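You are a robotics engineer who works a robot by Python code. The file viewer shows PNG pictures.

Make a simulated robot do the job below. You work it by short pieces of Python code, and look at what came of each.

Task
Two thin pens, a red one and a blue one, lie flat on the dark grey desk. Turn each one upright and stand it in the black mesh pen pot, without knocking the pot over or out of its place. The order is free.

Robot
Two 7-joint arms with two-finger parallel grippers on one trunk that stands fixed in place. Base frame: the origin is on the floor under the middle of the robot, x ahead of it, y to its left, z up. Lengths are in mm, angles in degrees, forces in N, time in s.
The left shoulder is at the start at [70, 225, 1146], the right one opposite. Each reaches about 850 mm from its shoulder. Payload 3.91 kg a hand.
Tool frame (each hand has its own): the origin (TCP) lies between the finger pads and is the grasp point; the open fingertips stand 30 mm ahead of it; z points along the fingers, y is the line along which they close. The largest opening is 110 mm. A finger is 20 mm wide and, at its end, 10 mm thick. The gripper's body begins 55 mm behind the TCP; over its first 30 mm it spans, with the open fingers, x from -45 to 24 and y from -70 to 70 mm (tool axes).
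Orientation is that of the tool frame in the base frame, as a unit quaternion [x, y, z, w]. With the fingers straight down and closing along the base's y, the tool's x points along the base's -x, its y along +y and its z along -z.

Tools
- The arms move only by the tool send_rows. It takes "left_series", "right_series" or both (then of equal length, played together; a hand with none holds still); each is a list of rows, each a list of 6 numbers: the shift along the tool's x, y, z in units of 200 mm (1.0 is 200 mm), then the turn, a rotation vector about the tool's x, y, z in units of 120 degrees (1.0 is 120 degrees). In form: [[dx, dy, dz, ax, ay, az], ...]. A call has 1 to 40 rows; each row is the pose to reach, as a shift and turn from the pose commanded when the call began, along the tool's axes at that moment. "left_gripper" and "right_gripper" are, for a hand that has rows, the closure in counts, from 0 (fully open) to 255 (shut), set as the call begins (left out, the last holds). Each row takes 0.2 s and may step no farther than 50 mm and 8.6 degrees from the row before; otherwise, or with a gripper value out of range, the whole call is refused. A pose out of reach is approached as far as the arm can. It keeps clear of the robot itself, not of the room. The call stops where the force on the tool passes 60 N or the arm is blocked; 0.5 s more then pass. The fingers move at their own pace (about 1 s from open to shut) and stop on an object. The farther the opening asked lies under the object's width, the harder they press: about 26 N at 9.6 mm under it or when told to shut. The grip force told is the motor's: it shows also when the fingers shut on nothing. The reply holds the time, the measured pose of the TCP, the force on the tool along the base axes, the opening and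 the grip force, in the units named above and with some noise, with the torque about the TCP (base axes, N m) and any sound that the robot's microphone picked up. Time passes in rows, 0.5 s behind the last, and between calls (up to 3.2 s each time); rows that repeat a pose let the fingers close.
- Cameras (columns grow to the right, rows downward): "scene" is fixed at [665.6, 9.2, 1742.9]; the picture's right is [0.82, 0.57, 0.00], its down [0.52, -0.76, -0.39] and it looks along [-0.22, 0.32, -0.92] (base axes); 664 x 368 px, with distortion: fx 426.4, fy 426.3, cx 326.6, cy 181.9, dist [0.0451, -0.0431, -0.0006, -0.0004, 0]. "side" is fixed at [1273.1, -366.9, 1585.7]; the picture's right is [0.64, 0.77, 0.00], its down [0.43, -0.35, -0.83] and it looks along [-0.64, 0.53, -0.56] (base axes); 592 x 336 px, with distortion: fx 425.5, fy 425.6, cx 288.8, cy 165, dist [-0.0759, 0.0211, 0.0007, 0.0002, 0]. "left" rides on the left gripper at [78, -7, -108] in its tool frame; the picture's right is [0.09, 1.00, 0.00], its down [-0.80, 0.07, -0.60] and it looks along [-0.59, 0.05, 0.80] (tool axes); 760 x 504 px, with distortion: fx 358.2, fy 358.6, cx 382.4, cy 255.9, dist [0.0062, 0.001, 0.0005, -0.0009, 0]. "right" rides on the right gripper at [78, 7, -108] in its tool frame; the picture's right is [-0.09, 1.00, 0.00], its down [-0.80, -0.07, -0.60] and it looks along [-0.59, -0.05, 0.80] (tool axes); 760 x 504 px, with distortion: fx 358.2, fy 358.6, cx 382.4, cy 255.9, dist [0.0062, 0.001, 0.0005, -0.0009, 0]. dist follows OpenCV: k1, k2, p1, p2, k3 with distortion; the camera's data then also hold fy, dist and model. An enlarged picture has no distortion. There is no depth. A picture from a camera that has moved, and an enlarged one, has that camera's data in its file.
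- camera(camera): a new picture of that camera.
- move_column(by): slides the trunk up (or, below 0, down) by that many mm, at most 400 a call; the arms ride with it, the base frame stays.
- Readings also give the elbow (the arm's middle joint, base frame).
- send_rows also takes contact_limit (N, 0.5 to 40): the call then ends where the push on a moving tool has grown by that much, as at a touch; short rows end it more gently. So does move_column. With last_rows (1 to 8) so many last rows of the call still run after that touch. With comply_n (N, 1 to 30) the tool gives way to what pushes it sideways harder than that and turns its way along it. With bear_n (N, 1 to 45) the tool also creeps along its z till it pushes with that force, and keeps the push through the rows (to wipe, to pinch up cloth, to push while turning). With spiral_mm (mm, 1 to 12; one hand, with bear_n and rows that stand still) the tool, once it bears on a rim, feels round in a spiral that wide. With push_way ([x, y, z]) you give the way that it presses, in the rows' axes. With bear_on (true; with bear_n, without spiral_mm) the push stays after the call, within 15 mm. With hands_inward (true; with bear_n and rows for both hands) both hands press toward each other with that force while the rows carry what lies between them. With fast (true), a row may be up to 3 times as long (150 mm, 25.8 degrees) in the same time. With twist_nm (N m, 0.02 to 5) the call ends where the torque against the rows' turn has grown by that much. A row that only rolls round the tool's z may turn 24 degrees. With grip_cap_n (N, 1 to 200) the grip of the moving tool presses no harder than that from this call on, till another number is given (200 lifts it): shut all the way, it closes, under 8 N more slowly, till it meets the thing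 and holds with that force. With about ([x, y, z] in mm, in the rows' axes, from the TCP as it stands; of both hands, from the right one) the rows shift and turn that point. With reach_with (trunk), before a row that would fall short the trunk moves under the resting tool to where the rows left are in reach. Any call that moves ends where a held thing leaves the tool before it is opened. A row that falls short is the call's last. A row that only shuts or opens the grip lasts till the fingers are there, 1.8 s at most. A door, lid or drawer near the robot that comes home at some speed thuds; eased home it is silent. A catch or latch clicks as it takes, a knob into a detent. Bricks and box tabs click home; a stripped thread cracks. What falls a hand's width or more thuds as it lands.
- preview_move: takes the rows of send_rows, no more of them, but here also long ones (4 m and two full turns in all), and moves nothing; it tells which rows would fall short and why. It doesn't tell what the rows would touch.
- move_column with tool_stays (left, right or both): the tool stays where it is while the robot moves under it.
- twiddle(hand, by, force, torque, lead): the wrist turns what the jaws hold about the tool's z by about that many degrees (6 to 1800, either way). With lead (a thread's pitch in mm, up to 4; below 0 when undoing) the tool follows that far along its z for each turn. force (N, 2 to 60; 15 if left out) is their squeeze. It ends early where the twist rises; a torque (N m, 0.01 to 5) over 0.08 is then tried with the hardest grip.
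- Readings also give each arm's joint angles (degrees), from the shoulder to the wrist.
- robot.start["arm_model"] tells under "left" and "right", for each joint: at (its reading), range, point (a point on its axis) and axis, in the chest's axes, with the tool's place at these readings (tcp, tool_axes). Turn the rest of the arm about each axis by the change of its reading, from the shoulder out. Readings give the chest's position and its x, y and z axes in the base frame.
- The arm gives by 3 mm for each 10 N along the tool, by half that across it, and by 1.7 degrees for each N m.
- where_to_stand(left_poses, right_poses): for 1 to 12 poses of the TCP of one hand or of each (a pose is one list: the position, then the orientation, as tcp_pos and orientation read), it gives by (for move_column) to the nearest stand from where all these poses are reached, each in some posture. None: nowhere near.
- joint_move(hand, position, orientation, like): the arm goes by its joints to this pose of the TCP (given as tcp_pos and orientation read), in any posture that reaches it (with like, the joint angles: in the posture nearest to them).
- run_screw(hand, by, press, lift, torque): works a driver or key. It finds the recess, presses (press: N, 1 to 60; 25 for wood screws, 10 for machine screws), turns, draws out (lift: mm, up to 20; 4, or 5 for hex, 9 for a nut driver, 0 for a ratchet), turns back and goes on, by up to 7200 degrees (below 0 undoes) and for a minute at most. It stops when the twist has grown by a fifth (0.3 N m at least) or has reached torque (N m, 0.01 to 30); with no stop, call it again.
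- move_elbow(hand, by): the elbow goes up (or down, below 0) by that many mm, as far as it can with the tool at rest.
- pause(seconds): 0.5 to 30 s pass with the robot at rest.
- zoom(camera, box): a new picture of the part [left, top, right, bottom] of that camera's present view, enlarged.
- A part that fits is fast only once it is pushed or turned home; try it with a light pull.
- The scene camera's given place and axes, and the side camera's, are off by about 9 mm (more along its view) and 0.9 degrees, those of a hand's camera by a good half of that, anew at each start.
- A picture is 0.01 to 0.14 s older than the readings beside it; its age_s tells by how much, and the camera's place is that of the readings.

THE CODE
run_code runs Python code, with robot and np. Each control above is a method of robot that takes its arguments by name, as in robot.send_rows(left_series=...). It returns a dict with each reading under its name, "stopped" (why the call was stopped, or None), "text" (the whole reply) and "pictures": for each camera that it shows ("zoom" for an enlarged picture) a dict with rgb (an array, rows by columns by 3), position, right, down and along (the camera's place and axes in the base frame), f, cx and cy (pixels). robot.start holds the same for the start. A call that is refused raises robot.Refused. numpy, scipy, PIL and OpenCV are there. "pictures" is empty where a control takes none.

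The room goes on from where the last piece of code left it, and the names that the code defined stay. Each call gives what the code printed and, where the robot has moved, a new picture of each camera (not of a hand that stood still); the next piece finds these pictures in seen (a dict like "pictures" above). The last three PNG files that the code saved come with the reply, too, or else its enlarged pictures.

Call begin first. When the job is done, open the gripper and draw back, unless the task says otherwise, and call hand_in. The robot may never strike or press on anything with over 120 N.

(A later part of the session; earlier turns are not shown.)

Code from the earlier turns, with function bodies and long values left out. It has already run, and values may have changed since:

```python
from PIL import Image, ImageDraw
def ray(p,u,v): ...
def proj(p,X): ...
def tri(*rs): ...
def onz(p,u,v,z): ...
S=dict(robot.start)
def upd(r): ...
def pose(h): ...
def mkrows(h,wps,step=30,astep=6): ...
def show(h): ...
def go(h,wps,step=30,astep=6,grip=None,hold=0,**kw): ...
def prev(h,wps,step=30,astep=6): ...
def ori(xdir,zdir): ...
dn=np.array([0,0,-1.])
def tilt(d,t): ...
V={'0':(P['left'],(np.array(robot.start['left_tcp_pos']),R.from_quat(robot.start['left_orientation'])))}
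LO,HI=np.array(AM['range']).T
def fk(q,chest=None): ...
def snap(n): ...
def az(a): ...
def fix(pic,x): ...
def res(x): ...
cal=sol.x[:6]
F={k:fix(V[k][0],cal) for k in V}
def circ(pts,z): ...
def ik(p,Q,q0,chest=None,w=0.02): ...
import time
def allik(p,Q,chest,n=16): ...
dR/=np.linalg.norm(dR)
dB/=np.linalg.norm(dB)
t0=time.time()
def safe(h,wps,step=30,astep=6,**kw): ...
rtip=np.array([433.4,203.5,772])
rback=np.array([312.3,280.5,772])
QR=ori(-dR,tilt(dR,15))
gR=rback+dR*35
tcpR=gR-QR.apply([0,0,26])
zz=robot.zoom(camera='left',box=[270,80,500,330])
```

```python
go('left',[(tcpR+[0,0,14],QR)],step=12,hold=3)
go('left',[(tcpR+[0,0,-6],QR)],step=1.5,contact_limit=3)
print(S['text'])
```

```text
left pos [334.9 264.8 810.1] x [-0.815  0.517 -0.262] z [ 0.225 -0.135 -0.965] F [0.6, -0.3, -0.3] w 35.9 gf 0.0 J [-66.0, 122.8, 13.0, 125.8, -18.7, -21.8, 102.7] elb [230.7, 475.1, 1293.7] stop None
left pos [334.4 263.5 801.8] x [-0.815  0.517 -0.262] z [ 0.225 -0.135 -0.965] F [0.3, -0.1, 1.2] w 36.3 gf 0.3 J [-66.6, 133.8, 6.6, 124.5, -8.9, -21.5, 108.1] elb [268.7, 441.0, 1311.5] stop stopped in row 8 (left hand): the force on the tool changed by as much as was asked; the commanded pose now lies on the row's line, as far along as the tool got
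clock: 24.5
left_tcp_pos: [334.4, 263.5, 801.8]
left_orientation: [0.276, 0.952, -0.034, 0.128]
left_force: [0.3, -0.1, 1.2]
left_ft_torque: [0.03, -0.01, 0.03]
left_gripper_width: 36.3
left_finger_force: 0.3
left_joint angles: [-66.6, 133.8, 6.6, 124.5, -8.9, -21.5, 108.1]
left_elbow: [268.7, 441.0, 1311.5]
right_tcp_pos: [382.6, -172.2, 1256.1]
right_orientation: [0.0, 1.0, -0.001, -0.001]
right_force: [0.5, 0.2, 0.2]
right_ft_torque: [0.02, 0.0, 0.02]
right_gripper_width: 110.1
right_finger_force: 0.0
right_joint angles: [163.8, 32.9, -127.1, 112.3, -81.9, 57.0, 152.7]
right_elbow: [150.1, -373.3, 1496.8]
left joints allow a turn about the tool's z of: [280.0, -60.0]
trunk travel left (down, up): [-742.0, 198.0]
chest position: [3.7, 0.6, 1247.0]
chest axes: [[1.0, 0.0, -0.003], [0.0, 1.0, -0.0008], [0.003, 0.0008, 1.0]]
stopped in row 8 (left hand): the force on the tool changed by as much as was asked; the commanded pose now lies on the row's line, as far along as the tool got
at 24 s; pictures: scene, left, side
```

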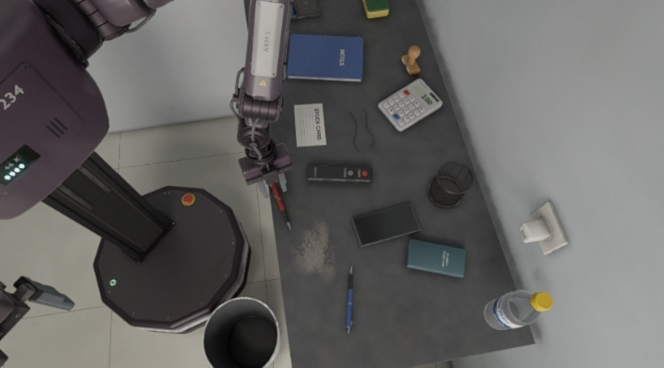

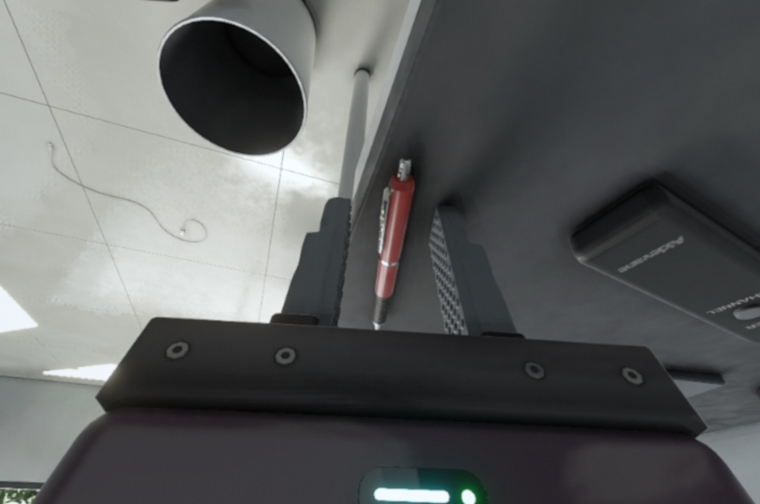

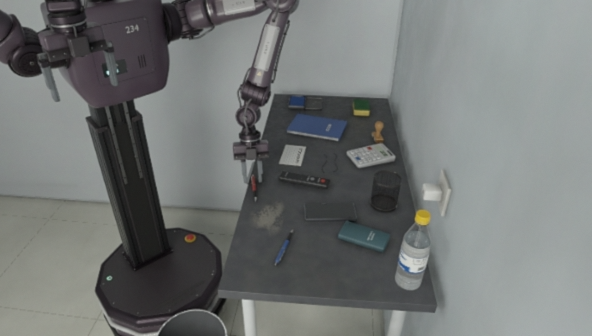

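```python
p,Q=pose('left')
go('left',[(p+[0,0,0.8]+Q.apply([0,1,0]),None)],hold=2)
r=upd(robot.send_rows(left_series=[[0]*6]*8,left_gripper=255,grip_cap_n=16));show('left')
zz=robot.zoom(camera='left',box=[290,130,490,340])
```

```text
left pos [334.8 265.1 803.3] x [-0.818  0.514 -0.257] z [ 0.215 -0.141 -0.966] F [-0.2, 0.8, -0.4] w 36.0 gf 0.1 J [-65.5, 134.6, 5.3, 124.6, -8.2, -20.3, 108.6] elb [269.6, 438.5, 1314.3] stop None
left pos [334.8 264.2 803.7] x [-0.815  0.518 -0.261] z [ 0.219 -0.142 -0.965] F [-0.6, -0.1, 0.3] w 11.1 gf 15.8 J [-65.3, 134.5, 5.4, 124.7, -8.4, -20.3, 108.5] elb [270.3, 441.6, 1315.3] stop None
at 28 s; pictures: scene, left, side, 078_zoom.png
```

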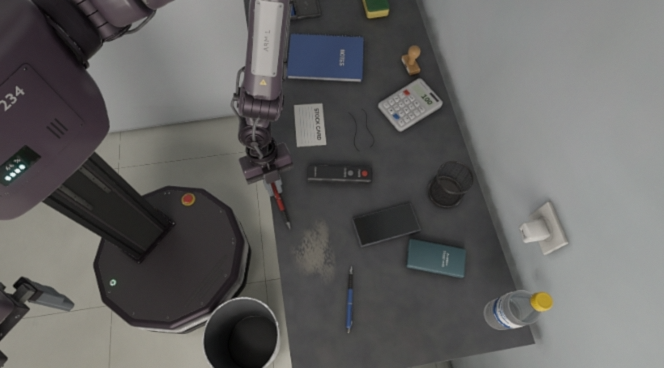

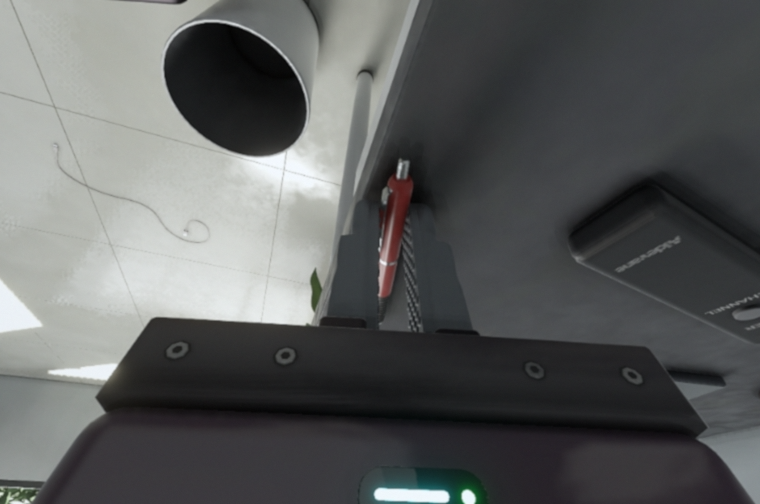

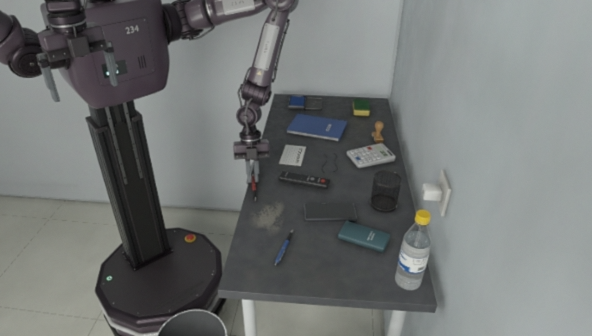

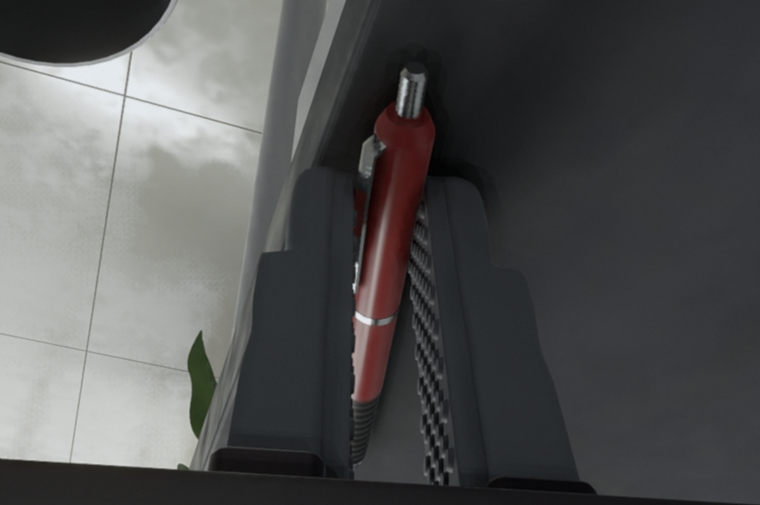

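```python
pG,QG=pose('left')
tipT=QG.inv().apply(rtip+[0,0,4]-pG);backT=QG.inv().apply(rback+[0,0,4]-pG);print(tipT,backT)
go('left',[(pG+[0,0,10],None),(pG+[25,25,35],None)],step=5,hold=3)
zz=robot.zoom(camera='left',box=[290,130,490,340])
z3=robot.zoom(camera='side',box=[210,130,310,220])
```

```text
[-104.54011834    1.78534687   56.93782745] [33.99785906  1.74513767 19.50205308]
left pos [361.3 290.3 837.4] x [-0.815  0.518 -0.261] z [ 0.219 -0.142 -0.965] F [0.5, 0.2, 0.4] w 10.9 gf 15.4 J [-54.1, 128.3, 2.9, 124.5, -15.6, -12.7, 105.4] elb [232.3, 461.3, 1339.0] stop None
at 31 s; pictures: scene, left, side, 081_zoom.png, 082_zoom.png
```

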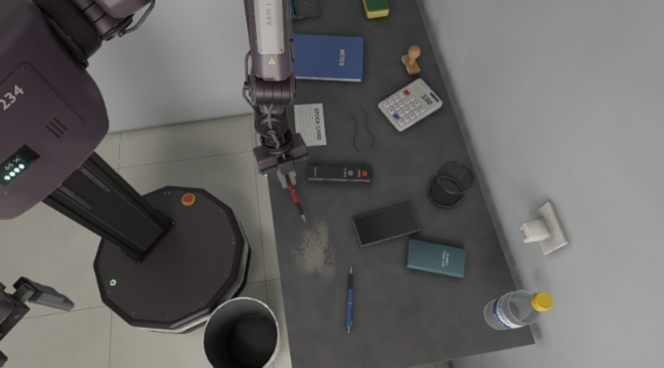

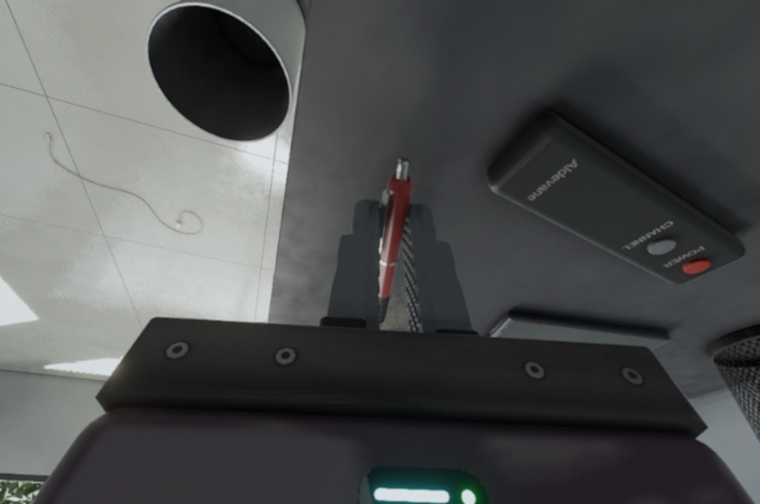

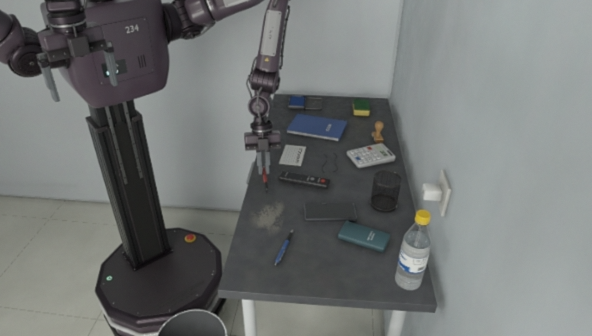

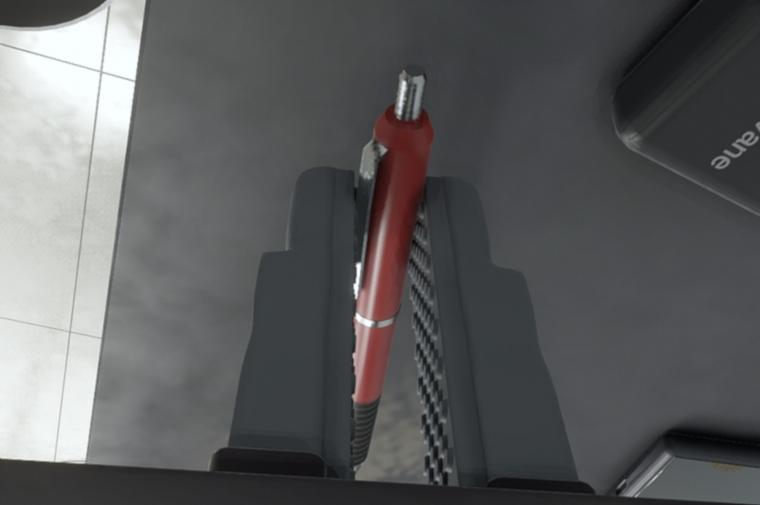

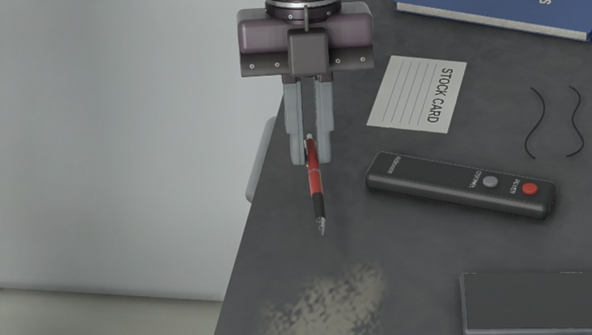

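```python
safe('left',[([430,350,1030],None)],step=20)
upd(robot.move_column(by=-100,tool_stays='left'));show('left')
up=-dn
def QP(a,t): return ori(tilt(az(a),t+90),tilt(az(a),t))
W=[([450,370,1030],ori(az(85),dn)),([480,400,1030],QP(20,15)),([570,450,1030],QP(20,75)),([657,491,1020],QP(20,75)),([657,491,895],QP(20,75))]
prev('left',W,step=40,astep=8)
```

```text
every row is in reach
left pos [ 428.8  348.7 1029.7] x [-0.815  0.518 -0.261] z [ 0.219 -0.142 -0.965] F [0.4, 0.0, 0.3] w 10.8 gf 14.8 J [-10.4, 132.1, -7.1, 123.1, -34.2, 20.3, 106.8] elb [125.3, 449.6, 1439.3] stop None
left pos [ 427.8  348.4 1030.5] x [-0.815  0.518 -0.261] z [ 0.219 -0.142 -0.965] F [-1.2, -0.2, -0.6] w 10.8 gf 15.0 J [2.6, 138.3, -5.2, 121.7, -40.2, 35.5, 108.4] elb [78.9, 426.4, 1374.3] stop None
every row is in reach
at 36 s; pictures: scene, right, left, side
```

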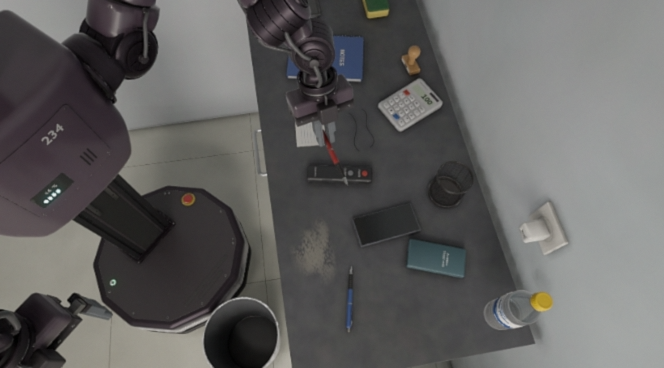

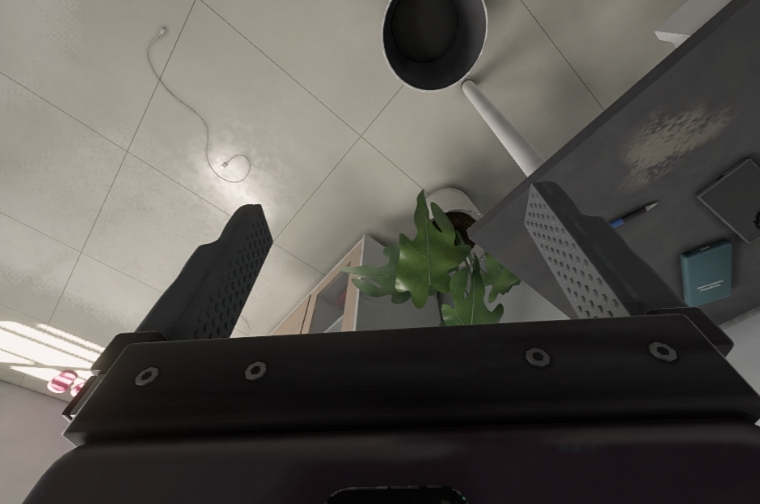

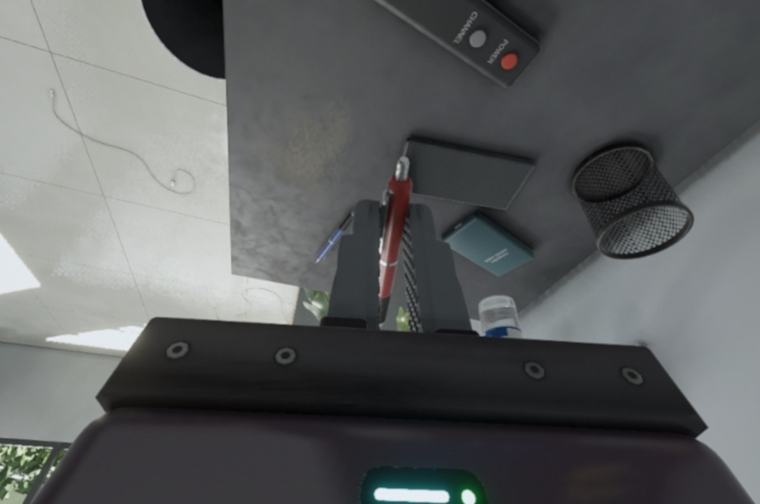

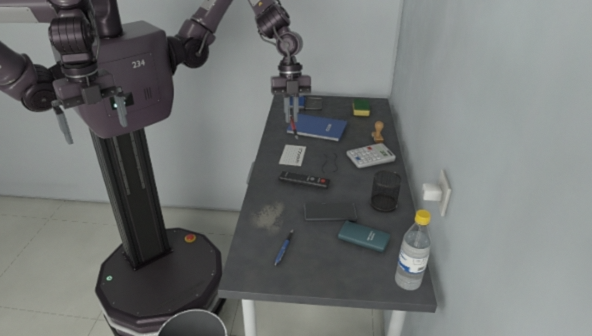

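```python
safe('left',W[:2],step=25,astep=5)
safe('left',W[2:3],step=20,astep=4,hold=3)
z3=robot.zoom(camera='side',box=[270,70,450,230])
z1=robot.zoom(camera='scene',box=[340,90,520,230])
```

```text
every row is in reach
left pos [ 479.7  398.4 1028.5] x [0.907 0.332 0.258] z [ 0.242  0.091 -0.966] F [-0.7, 0.1, 0.1] w 10.8 gf 15.0 J [-12.5, 132.4, 11.2, 109.4, -59.8, 23.8, -29.7] elb [133.3, 443.1, 1345.1] stop None
every row is in reach
left pos [ 570.3  451.  1031.5] x [0.242 0.087 0.966] z [ 0.907  0.333 -0.257] F [0.0, -0.3, 0.3] w 10.8 gf 14.7 J [-6.1, 113.0, -15.3, 119.9, -1.4, -44.0, -60.7] elb [100.1, 505.8, 1259.4] stop None
at 47 s; pictures: scene, left, side, 093_zoom.png, 094_zoom.png
```

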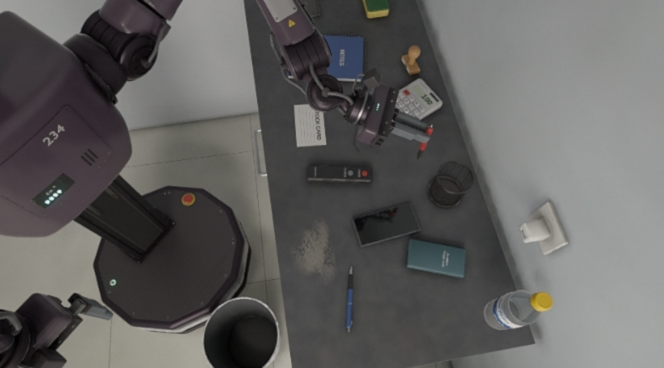

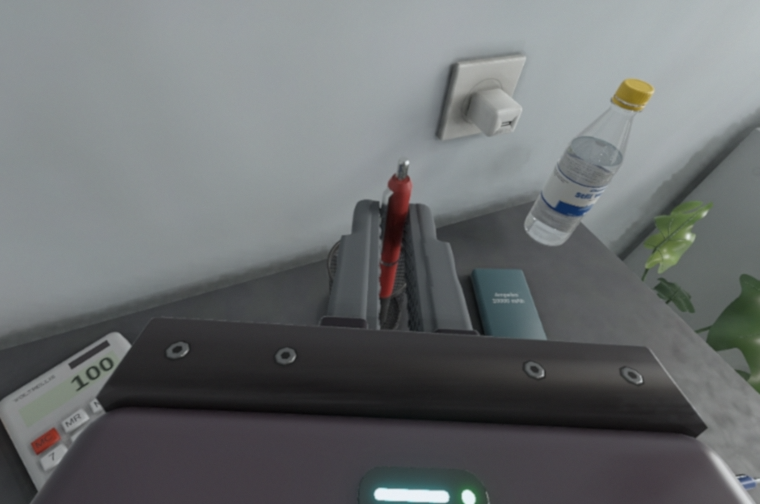

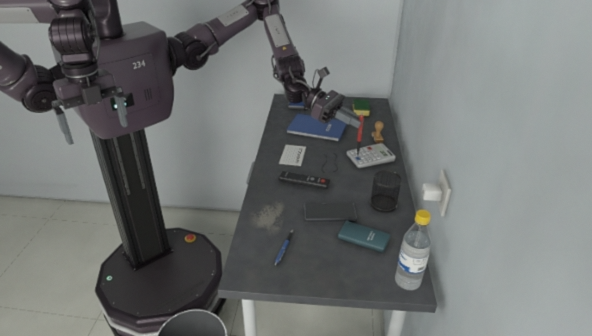

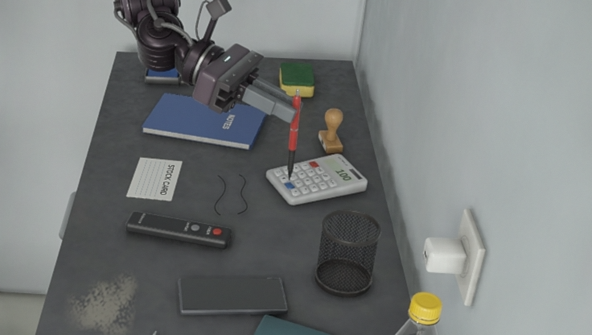

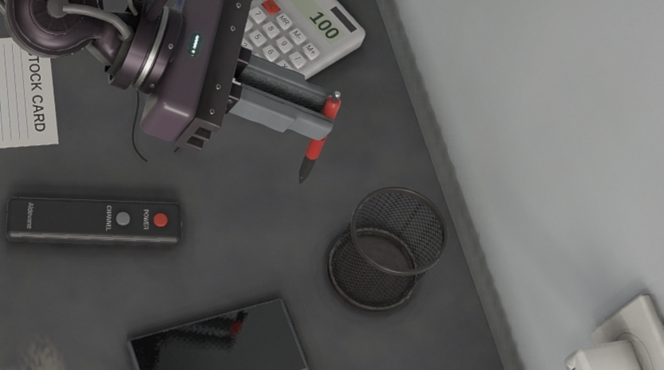

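```python
A=z3['pictures']['zoom'];B=z1['pictures']['zoom']
p,Q=pose('left')
t=tri(ray(A,290,183),ray(B,300,184));b=tri(ray(A,298,92),ray(B,338,93));c=tri(ray(A,351,228),ray(B,398,231))
print('tip',t,p+Q.apply(tipT));print('back',b,p+Q.apply(backT));print('pot',c)
print('pot in robot terms',c[0]-t[0]+p+Q.apply(tipT))
pot=np.array([682,498,867.])
Qp=QP(20,75)
tgt=pot+[0,0,25]-Qp.apply(tipT);print(tgt)
safe('left',[(tgt+[0,0,20],Qp),(tgt,Qp)],step=15,hold=3)
z3=robot.zoom(camera='side',box=[320,110,450,220])
z1=robot.zoom(camera='scene',box=[390,120,520,220])
```

```text
tip (array([598. , 455.8, 914.1]), [1.0, 1.0]) [597.24552114 459.15287486 915.82282195]
back (array([ 596.1,  455.3, 1056.9]), [0.4, 0.4]) [ 596.82952079  458.80906722 1059.32863626]
pot (array([685.3, 490.4, 867.5]), [2.3, 2.3])
pot in robot terms [684.54552114 493.75287486 869.22282195]
[ 655.13366406  490.12137987 1007.71459432]
every row is in reach
left pos [ 655.3  491.4 1008.2] x [0.242 0.087 0.966] z [ 0.907  0.333 -0.257] F [-0.2, -0.3, -0.5] w 10.8 gf 14.5 J [-39.6, 117.4, 11.5, 98.2, 1.0, -36.3, -56.5] elb [176.4, 490.0, 1244.2] stop None
at 49 s; pictures: scene, left, side, 098_zoom.png, 099_zoom.png
```

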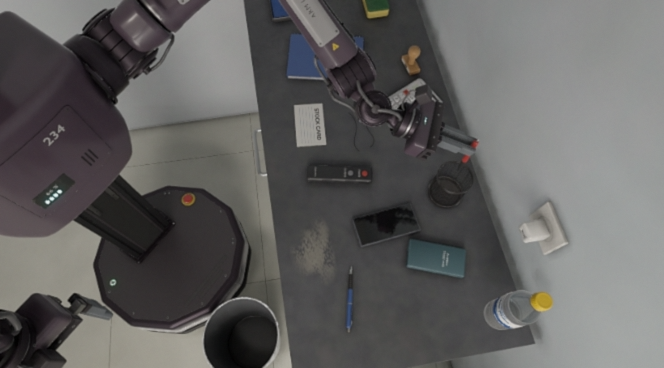

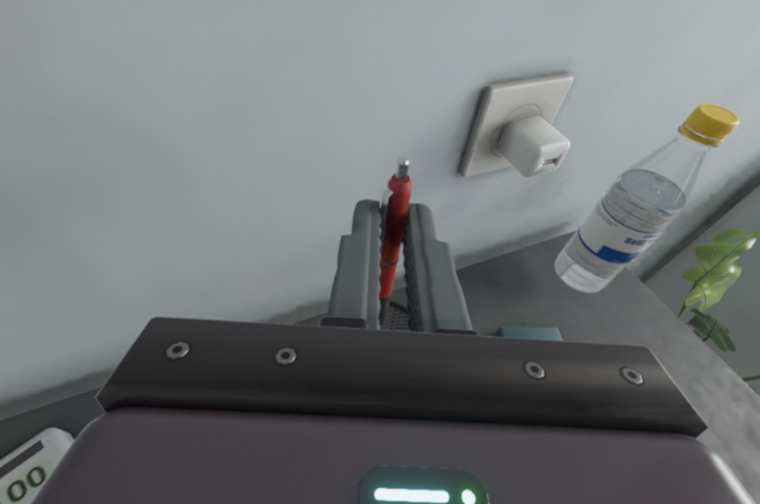

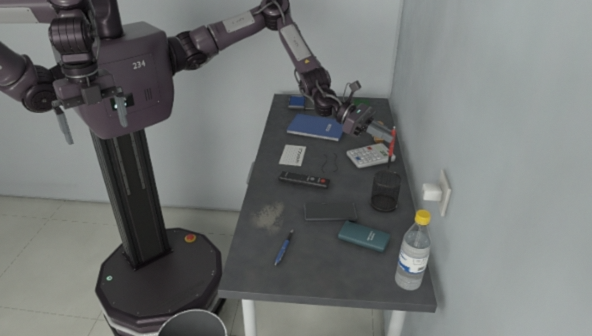

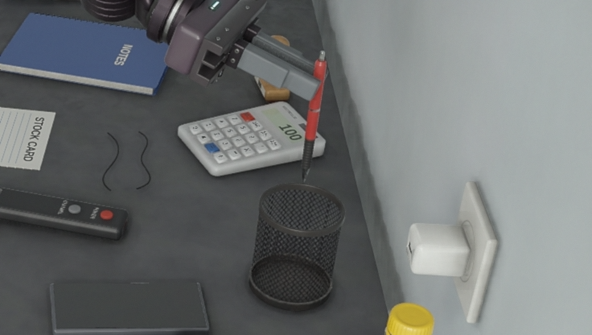

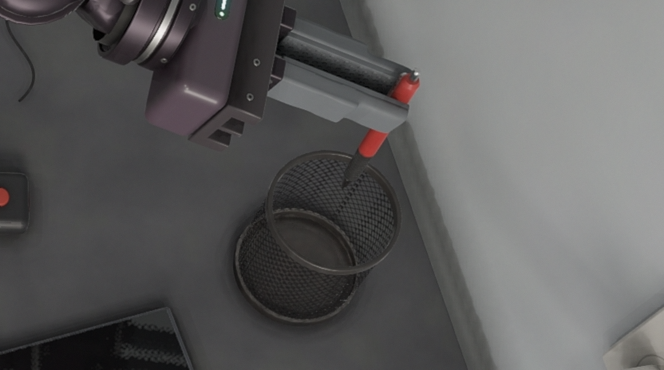

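```python
pot=np.array([683,497,867.])
Qp=QP(20,63);h=az(20)
def tcp_for(tipz,off=-12): 
    t=pot+h*off;t[2]=tipz;return t-Qp.apply(tipT)
prev('left',[(tcp_for(885),Qp),(tcp_for(772),Qp)],step=10)
safe('left',[(tcp_for(885),Qp)],step=8,astep=3,hold=2)
safe('left',[(tcp_for(800),Qp)],step=5,contact_limit=3)
z3=robot.zoom(camera='side',box=[320,120,450,220])
z1=robot.zoom(camera='scene',box=[390,130,520,220])
p,Q=pose('left');print(p+Q.apply(tipT))
```

```text
every row is in reach
every row is in reach
left pos [ 666.9  491.6 1004.1] x [0.428 0.157 0.89 ] z [ 0.838  0.299 -0.456] F [1.1, 0.3, -0.3] w 10.8 gf 14.5 J [-40.6, 121.5, 18.3, 92.6, -17.8, -23.7, -46.4] elb [190.1, 478.3, 1257.3] stop None
every row is in reach
left pos [670.4 494.5 916.8] x [0.428 0.157 0.89 ] z [ 0.837  0.302 -0.456] F [0.3, 0.0, 0.0] w 10.6 gf 14.3 J [-55.9, 124.7, 18.3, 87.6, -5.5, -27.5, -45.3] elb [224.1, 465.1, 1227.2] stop None
[673.99295604 493.56929524 797.80435111]
at 55 s; pictures: scene, left, side, 106_zoom.png, 107_zoom.png
```

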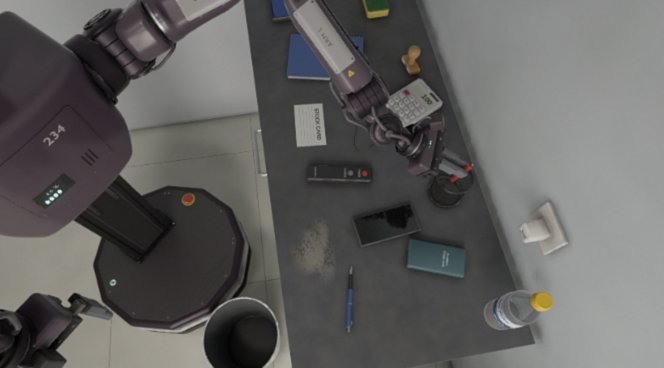

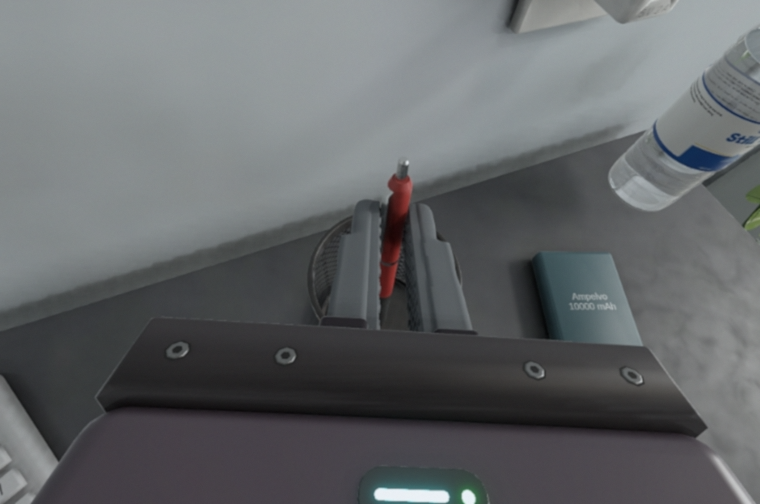

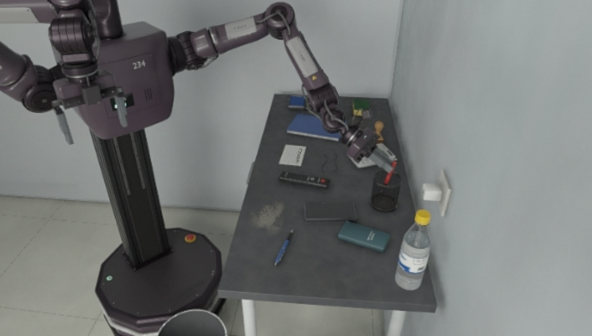

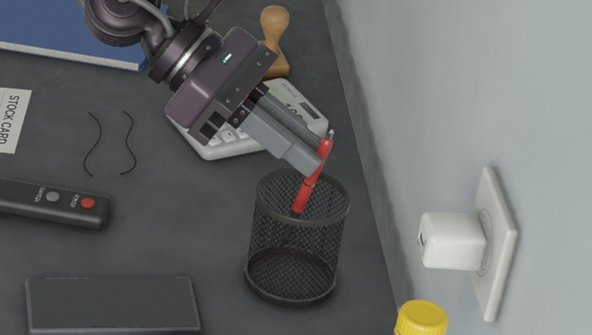

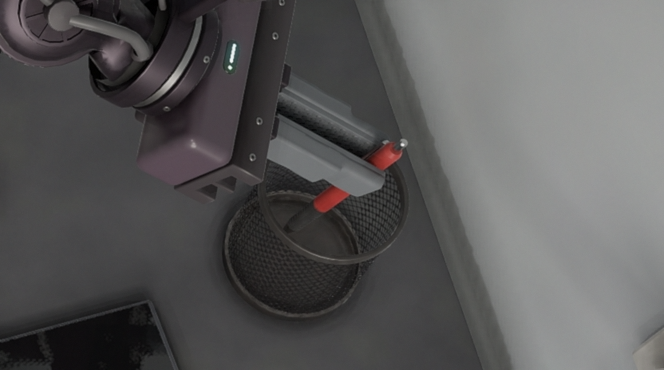

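```python
safe('left',[(tcp_for(774),Qp)],step=1.5,contact_limit=2)
p,Q=pose('left');print(p+Q.apply(tipT))
z3=robot.zoom(camera='side',box=[320,120,450,220])
z1=robot.zoom(camera='scene',box=[390,130,520,220])
```

```text
every row is in reach
left pos [666.8 491.8 893.2] x [0.425 0.153 0.892] z [ 0.84   0.3   -0.451] F [-0.2, -0.7, -0.2] w 10.6 gf 14.2 J [-59.9, 125.7, 18.3, 86.8, -2.3, -29.4, -44.9] elb [237.0, 464.8, 1220.2] stop None
[670.87032206 491.19261143 774.21763342]
at 58 s; pictures: scene, left, side, 111_zoom.png, 112_zoom.png
```

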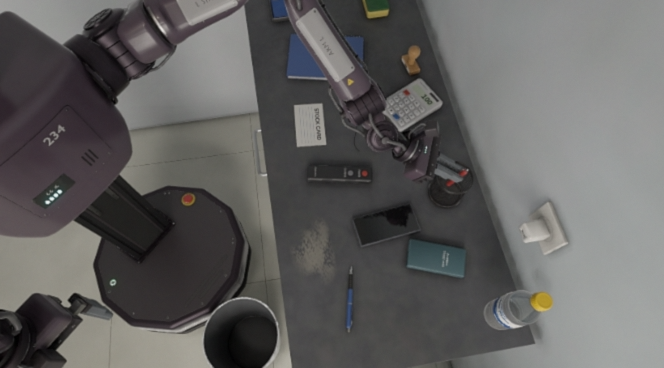

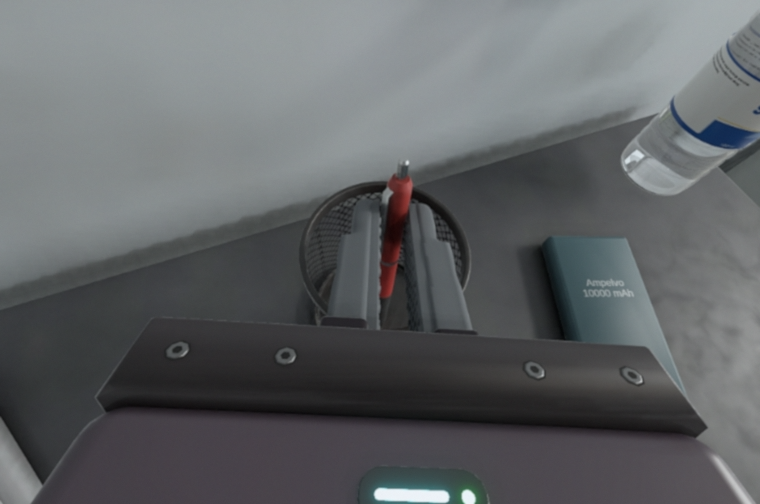

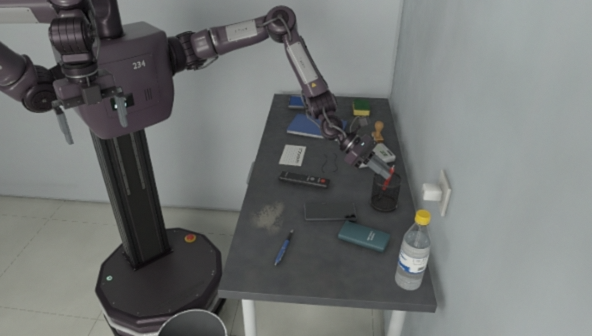

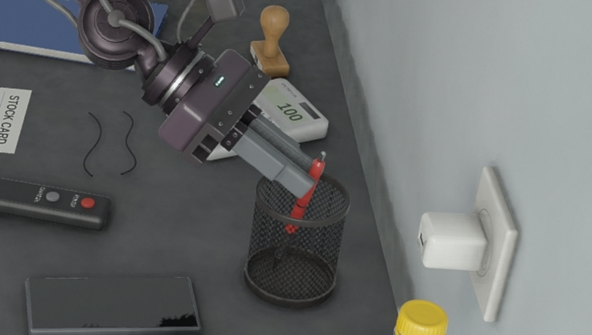

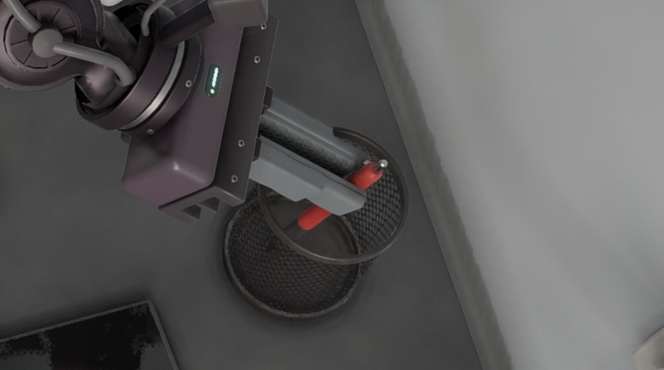

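```python
r=upd(robot.send_rows(left_series=[[0]*6]*7,left_gripper=200));show('left')
Image.fromarray(robot.camera(camera='left')['pictures']['left']['rgb']).save('rel.png')
p,Q=pose('left')
safe('left',[(p+Q.apply([0,0,-25])+[0,0,12],None),(p+Q.apply([0,0,-70])+[0,0,70],None)],step=10,hold=2)
Image.fromarray(robot.zoom(camera='side',box=[320,120,450,220])['pictures']['zoom']['rgb']).save('a.png')
Image.fromarray(robot.zoom(camera='scene',box=[390,130,520,220])['pictures']['zoom']['rgb']).save('b.png')
```

```text
left pos [667.  492.1 892.7] x [0.424 0.154 0.892] z [ 0.839  0.303 -0.451] F [0.5, -0.2, -0.6] w 23.8 gf 0.0 J [-60.0, 125.7, 18.4, 86.7, -2.3, -29.3, -44.8] elb [236.5, 465.9, 1220.6] stop None
every row is in reach
left pos [607.7 470.7 997.9] x [0.424 0.154 0.892] z [ 0.839  0.303 -0.451] F [0.0, 0.1, 0.7] w 23.8 gf 0.0 J [-25.1, 112.0, 8.2, 107.4, -20.1, -31.6, -51.8] elb [138.2, 502.6, 1243.1] stop None
at 63 s; pictures: scene, left, side, rel.png, a.png, b.png
```

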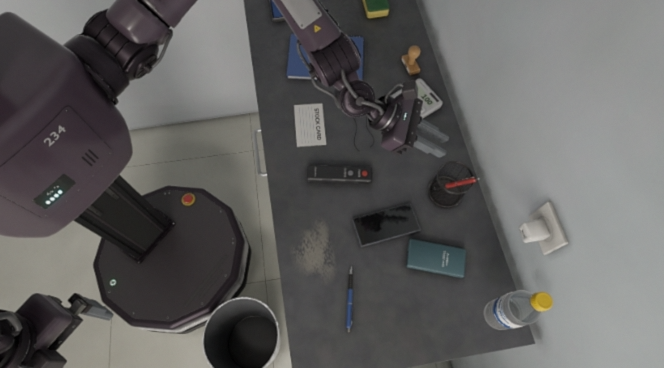

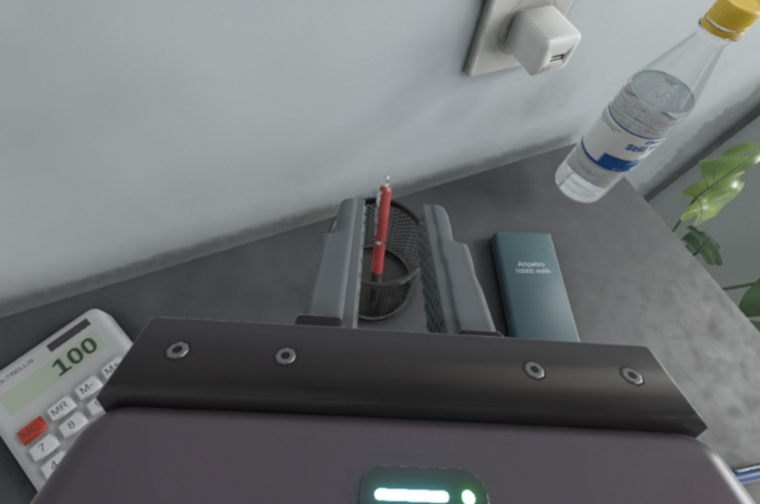

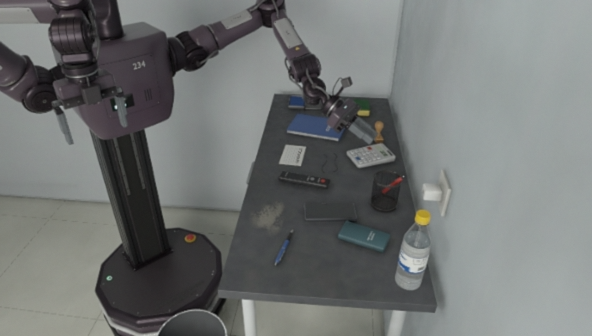

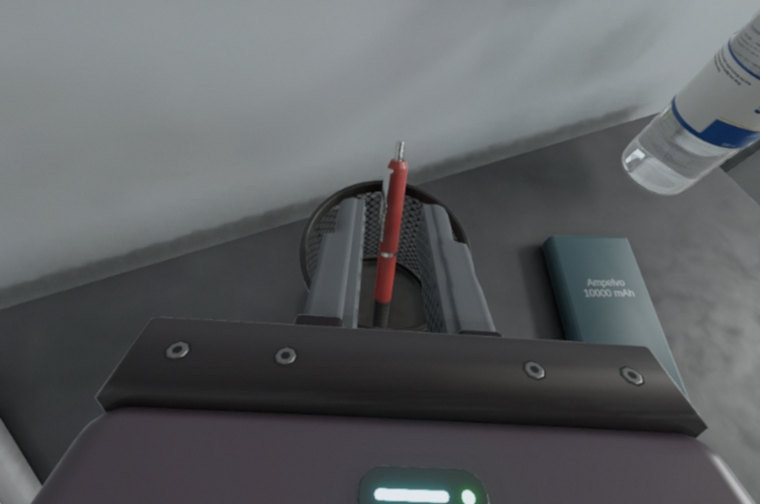

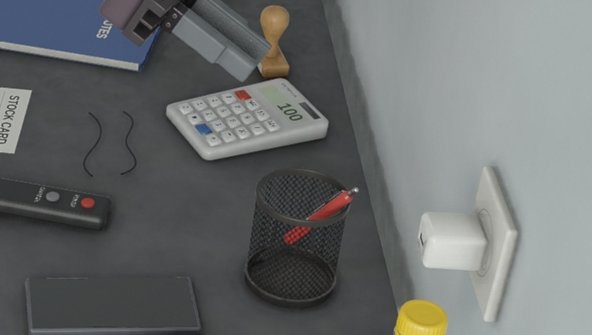

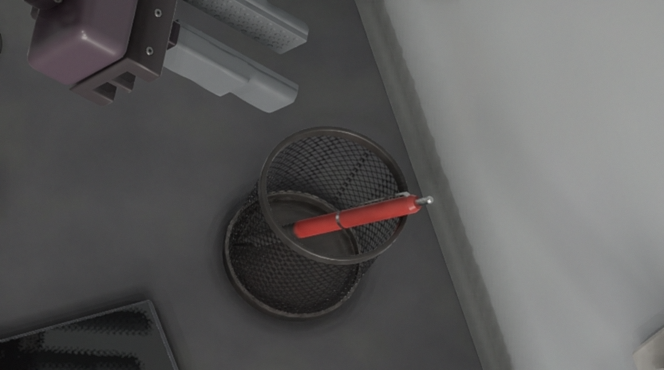

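```python
safe('left',[([500,400,1050],QP(10,20))],step=25,astep=5)
btip=np.array([598.1,214.5,776]);bback=np.array([673,91.4,776]);gB=bback+dB*36
for cz in (1096,1146,1196):
  for t in (-8,0,8):
    Q=ori(-dB,tilt(dB,t));p=gB-Q.apply([0,0,26])
    print('blue',cz,t)
    for q0 in ([110,5,-140,40,-65,40,-110],[100,-6,-170,40,-20,70,-150],[57,-8,-10,50,0,-100,130],[110,20,-110,40,-75,20,-110]):
        q0=np.array(q0,float)
        for it in range(4):
            q,e=ik(p,Q,q0,[4,0,cz]);m=np.minimum(q-LO,HI-q);q0=q+np.where(m<25,np.sign((LO+HI)/2-q)*(25-m),0)
        if e<1:print('  ',m.min().round(0),q.round(0),fk(q,[4,0,cz])[2][3].round(0))
```

```text
every row is in reach
left pos [ 500.7  400.1 1048.3] x [0.925 0.167 0.34 ] z [ 0.335  0.062 -0.94 ] F [-0.4, 0.3, -0.7] w 23.8 gf 0.0 J [-12.8, 126.4, 17.1, 106.9, -63.4, 20.0, -42.5] elb [130.9, 464.3, 1319.4] stop None
blue 1096 -8
   23.0 [ 100.   11. -124.   51.  -61.   30. -102.] [ 366.  262. 1134.]
   20.0 [ 100.   10. -127.   52.  -59.   31. -100.] [ 366.  261. 1139.]
   12.0 [  44.   -9.   -1.   64.    2. -103.  126.] [291. 176. 897.]
   19.0 [  97.   11. -119.   49.  -65.   26. -106.] [ 367.  264. 1125.]
blue 1096 0
   14.0 [  97.   -2. -133.   34.  -69.   39. -108.] [ 370.  198. 1118.]
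   14.0 [  97.   -2. -133.   34.  -69.   39. -108.] [ 370.  199. 1119.]
   10.0 [  49.   -7.   -7.   56.    2. -105.  130.] [307. 182. 915.]
   14.0 [  96.   -2. -132.   33.  -70.   38. -109.] [ 370.  198. 1116.]
blue 1096 8
   8.0 [  54.   -7.  -13.   47.    2. -107.  133.] [323. 181. 939.]
blue 1146 -8
   23.0 [  93.    9. -124.   46.  -58.   27. -103.] [ 370.  255. 1152.]
   20.0 [  94.    9. -127.   47.  -56.   29. -101.] [ 370.  254. 1156.]
   14.0 [ 42.  -9.   0.  59.  -1. -97. 127.] [283. 178. 938.]
   21.0 [  91.   10. -117.   43.  -63.   23. -109.] [ 369.  256. 1140.]
blue 1146 0
   13.0 [  89.   -4. -134.   26.  -66.   38. -109.] [ 369.  185. 1129.]
   13.0 [  89.   -4. -134.   26.  -66.   38. -109.] [ 368.  185. 1129.]
   16.0 [ 47.  -7.  -7.  52.   1. -99. 131.] [301. 183. 957.]
   13.0 [  89.   -4. -134.   26.  -66.   38. -109.] [ 368.  185. 1129.]
blue 1146 8
   15.0 [  53.   -7.  -13.   41.    1. -100.  133.] [319. 180. 983.]
blue 1196 -8
   22.0 [  86.    6. -125.   39.  -55.   27. -106.] [ 369.  239. 1166.]
   21.0 [  87.    6. -126.   39.  -54.   27. -104.] [ 370.  239. 1168.]
   15.0 [ 41.  -8.   1.  53.  -3. -89. 129.] [280. 181. 984.]
   24.0 [  84.    6. -117.   35.  -60.   22. -112.] [ 368.  238. 1155.]
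blue 1196 0
   3.0 [  83.   -8. -144.   21.  -56.   44. -102.] [ 362.  171. 1145.]
   3.0 [  83.   -8. -144.   21.  -56.   44. -102.] [ 362.  171. 1145.]
   16.0 [ 46.  -7.  -7.  44.  -1. -91. 132.] [ 299.  184. 1005.]
   3.0 [  83.   -8. -144.   21.  -56.   44. -102.] [ 362.  171. 1145.]
blue 1196 8
   16.0 [ 54.  -7. -12.  31.  -6. -91. 140.] [ 323.  180. 1038.]
at 66 s; pictures: scene, left, side
```

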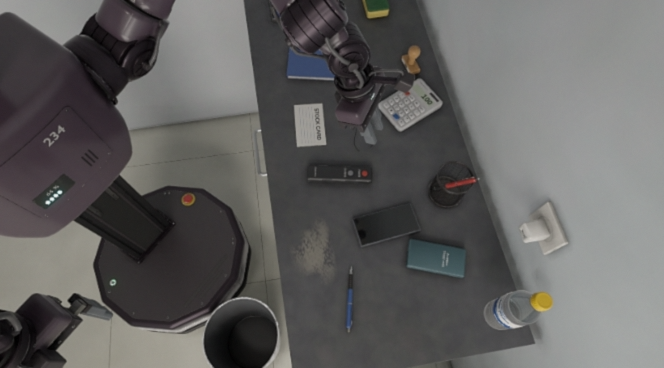

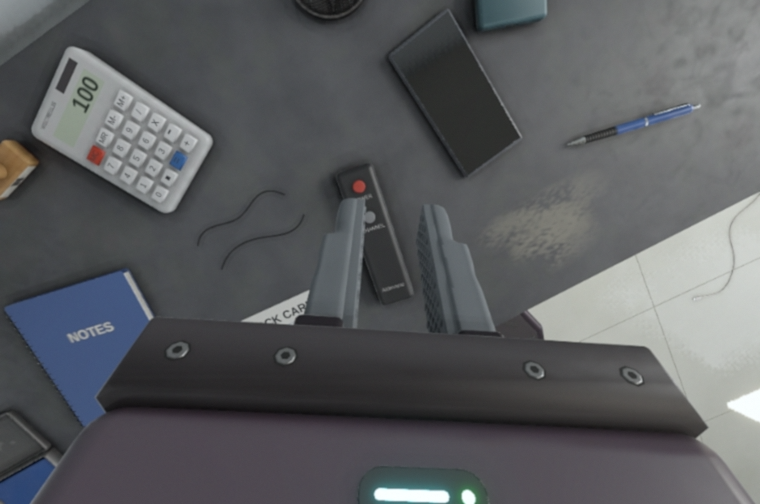

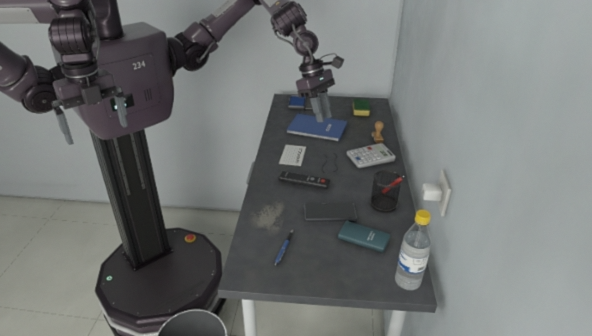

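```python
qc=np.array(S['left_joint angles'])
for pm,Qm in [([520,330,1050],QP(-10,25)),([540,280,1020],QP(-30,20))]:
    q,e=ik(np.array(pm,float),Qm,np.array([120,35,-130,95,-50,20,-90.]));print(pm,q.round(0),e)
    for s in np.linspace(0,1,9):
        a,B,pts=fk(qc+(q-qc)*s);print('  ',a.round(0),B.as_matrix()[:,2].round(2),'elb',pts[3].round(0))
```

```text
[520, 330, 1050] [ 143.   66. -127.  107.  -74.   11.  -60.] 9.649426843158188e-05
   [ 497.  398. 1049.] [ 0.34  0.06 -0.94] elb [ 129.  461. 1319.]
   [ 464.  465. 1053.] [ 0.39  0.04 -0.92] elb [  73.  487. 1291.]
   [ 443.  488. 1030.] [ 0.43 -0.04 -0.9 ] elb [  42.  506. 1246.]
   [ 444.  472. 1001.] [ 0.45 -0.16 -0.88] elb [  39.  518. 1198.]
   [463. 429. 982.] [ 0.44 -0.28 -0.85] elb [  61.  524. 1162.]
   [485. 376. 980.] [ 0.42 -0.35 -0.84] elb [  97.  523. 1148.]
   [503. 333. 993.] [ 0.39 -0.34 -0.86] elb [ 135.  517. 1161.]
   [ 515.  314. 1016.] [ 0.38 -0.25 -0.89] elb [ 161.  506. 1197.]
   [ 520.  330. 1050.] [ 0.42 -0.07 -0.91] elb [ 163.  490. 1247.]
[540, 280, 1020] [ 137.   55. -129.  101.  -66.   20.  -74.] 5.1459447995139646e-05
   [ 497.  398. 1049.] [ 0.34  0.06 -0.94] elb [ 129.  461. 1319.]
   [ 466.  462. 1044.] [ 0.38 -0.   -0.92] elb [  76.  490. 1285.]
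   [ 451.  477. 1013.] [ 0.42 -0.13 -0.9 ] elb [  50.  510. 1234.]
   [458. 448. 979.] [ 0.43 -0.28 -0.86] elb [  55.  521. 1184.]
   [480. 391. 958.] [ 0.4  -0.42 -0.82] elb [  86.  524. 1149.]
   [503. 326. 957.] [ 0.34 -0.49 -0.8 ] elb [ 131.  518. 1140.]
   [518. 275. 967.] [ 0.28 -0.48 -0.83] elb [ 175.  505. 1161.]
   [530. 257. 986.] [ 0.26 -0.37 -0.89] elb [ 203.  486. 1207.]
   [ 540.  280. 1020.] [ 0.3  -0.17 -0.94] elb [ 205.  462. 1269.]
at 66 s; pictures: none, as the robot has not moved
```

```python
r=upd(robot.joint_move(hand='left',position=[540,280,1020],orientation=[float(x) for x in QP(-30,20).as_quat()],like=[137,55,-129,101,-66,20,-74]));show('left')
QB=ori(-dB,tilt(dB,-5));tcpB=gB-QB.apply([0,0,26]);print(tcpB)
prev('left',[(tcpB+[-20,20,130],QB),(tcpB+[0,0,50],QB),(tcpB+[0,0,-3],QB)],step=20)
safe('left',[(tcpB+[-20,20,130],QB),(tcpB+[0,0,50],QB)],step=20,astep=4,grip=172,hold=3)
snap('G');F['G']=fix(V['G'][0],cal)
zz=robot.zoom(camera='left',box=[280,40,500,340]);Image.fromarray(zz['pictures']['zoom']['rgb']).save('z.png')
print(proj(F['G'],btip),proj(F['G'],bback),proj(F['G'],gB))
```

```text
left pos [ 539.5  280.2 1019.9] x [ 0.812 -0.472  0.344] z [ 0.295 -0.177 -0.939] F [-0.1, 0.0, 0.0] w 23.8 gf 0.0 J [133.9, 57.1, -124.8, 102.1, -68.0, 18.5, -74.7] elb [206.0, 470.0, 1260.3] stop None
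[653.10958207 124.09039315 801.90106215]
every row is in reach
every row is in reach
left pos [654.3 124.7 850.7] x [ 0.521 -0.85   0.079] z [ 0.043 -0.066 -0.997] F [-0.2, -0.1, 0.2] w 35.8 gf 0.1 J [100.0, 6.6, -128.3, 47.5, -62.1, 32.6, -101.4] elb [366.4, 244.1, 1188.7] stop None
[372.63945191 332.33917331] [396.36424339 119.92254144] [388.77554324 188.08154925]
at 76 s; pictures: scene, left, side, vG.png, z.png
```

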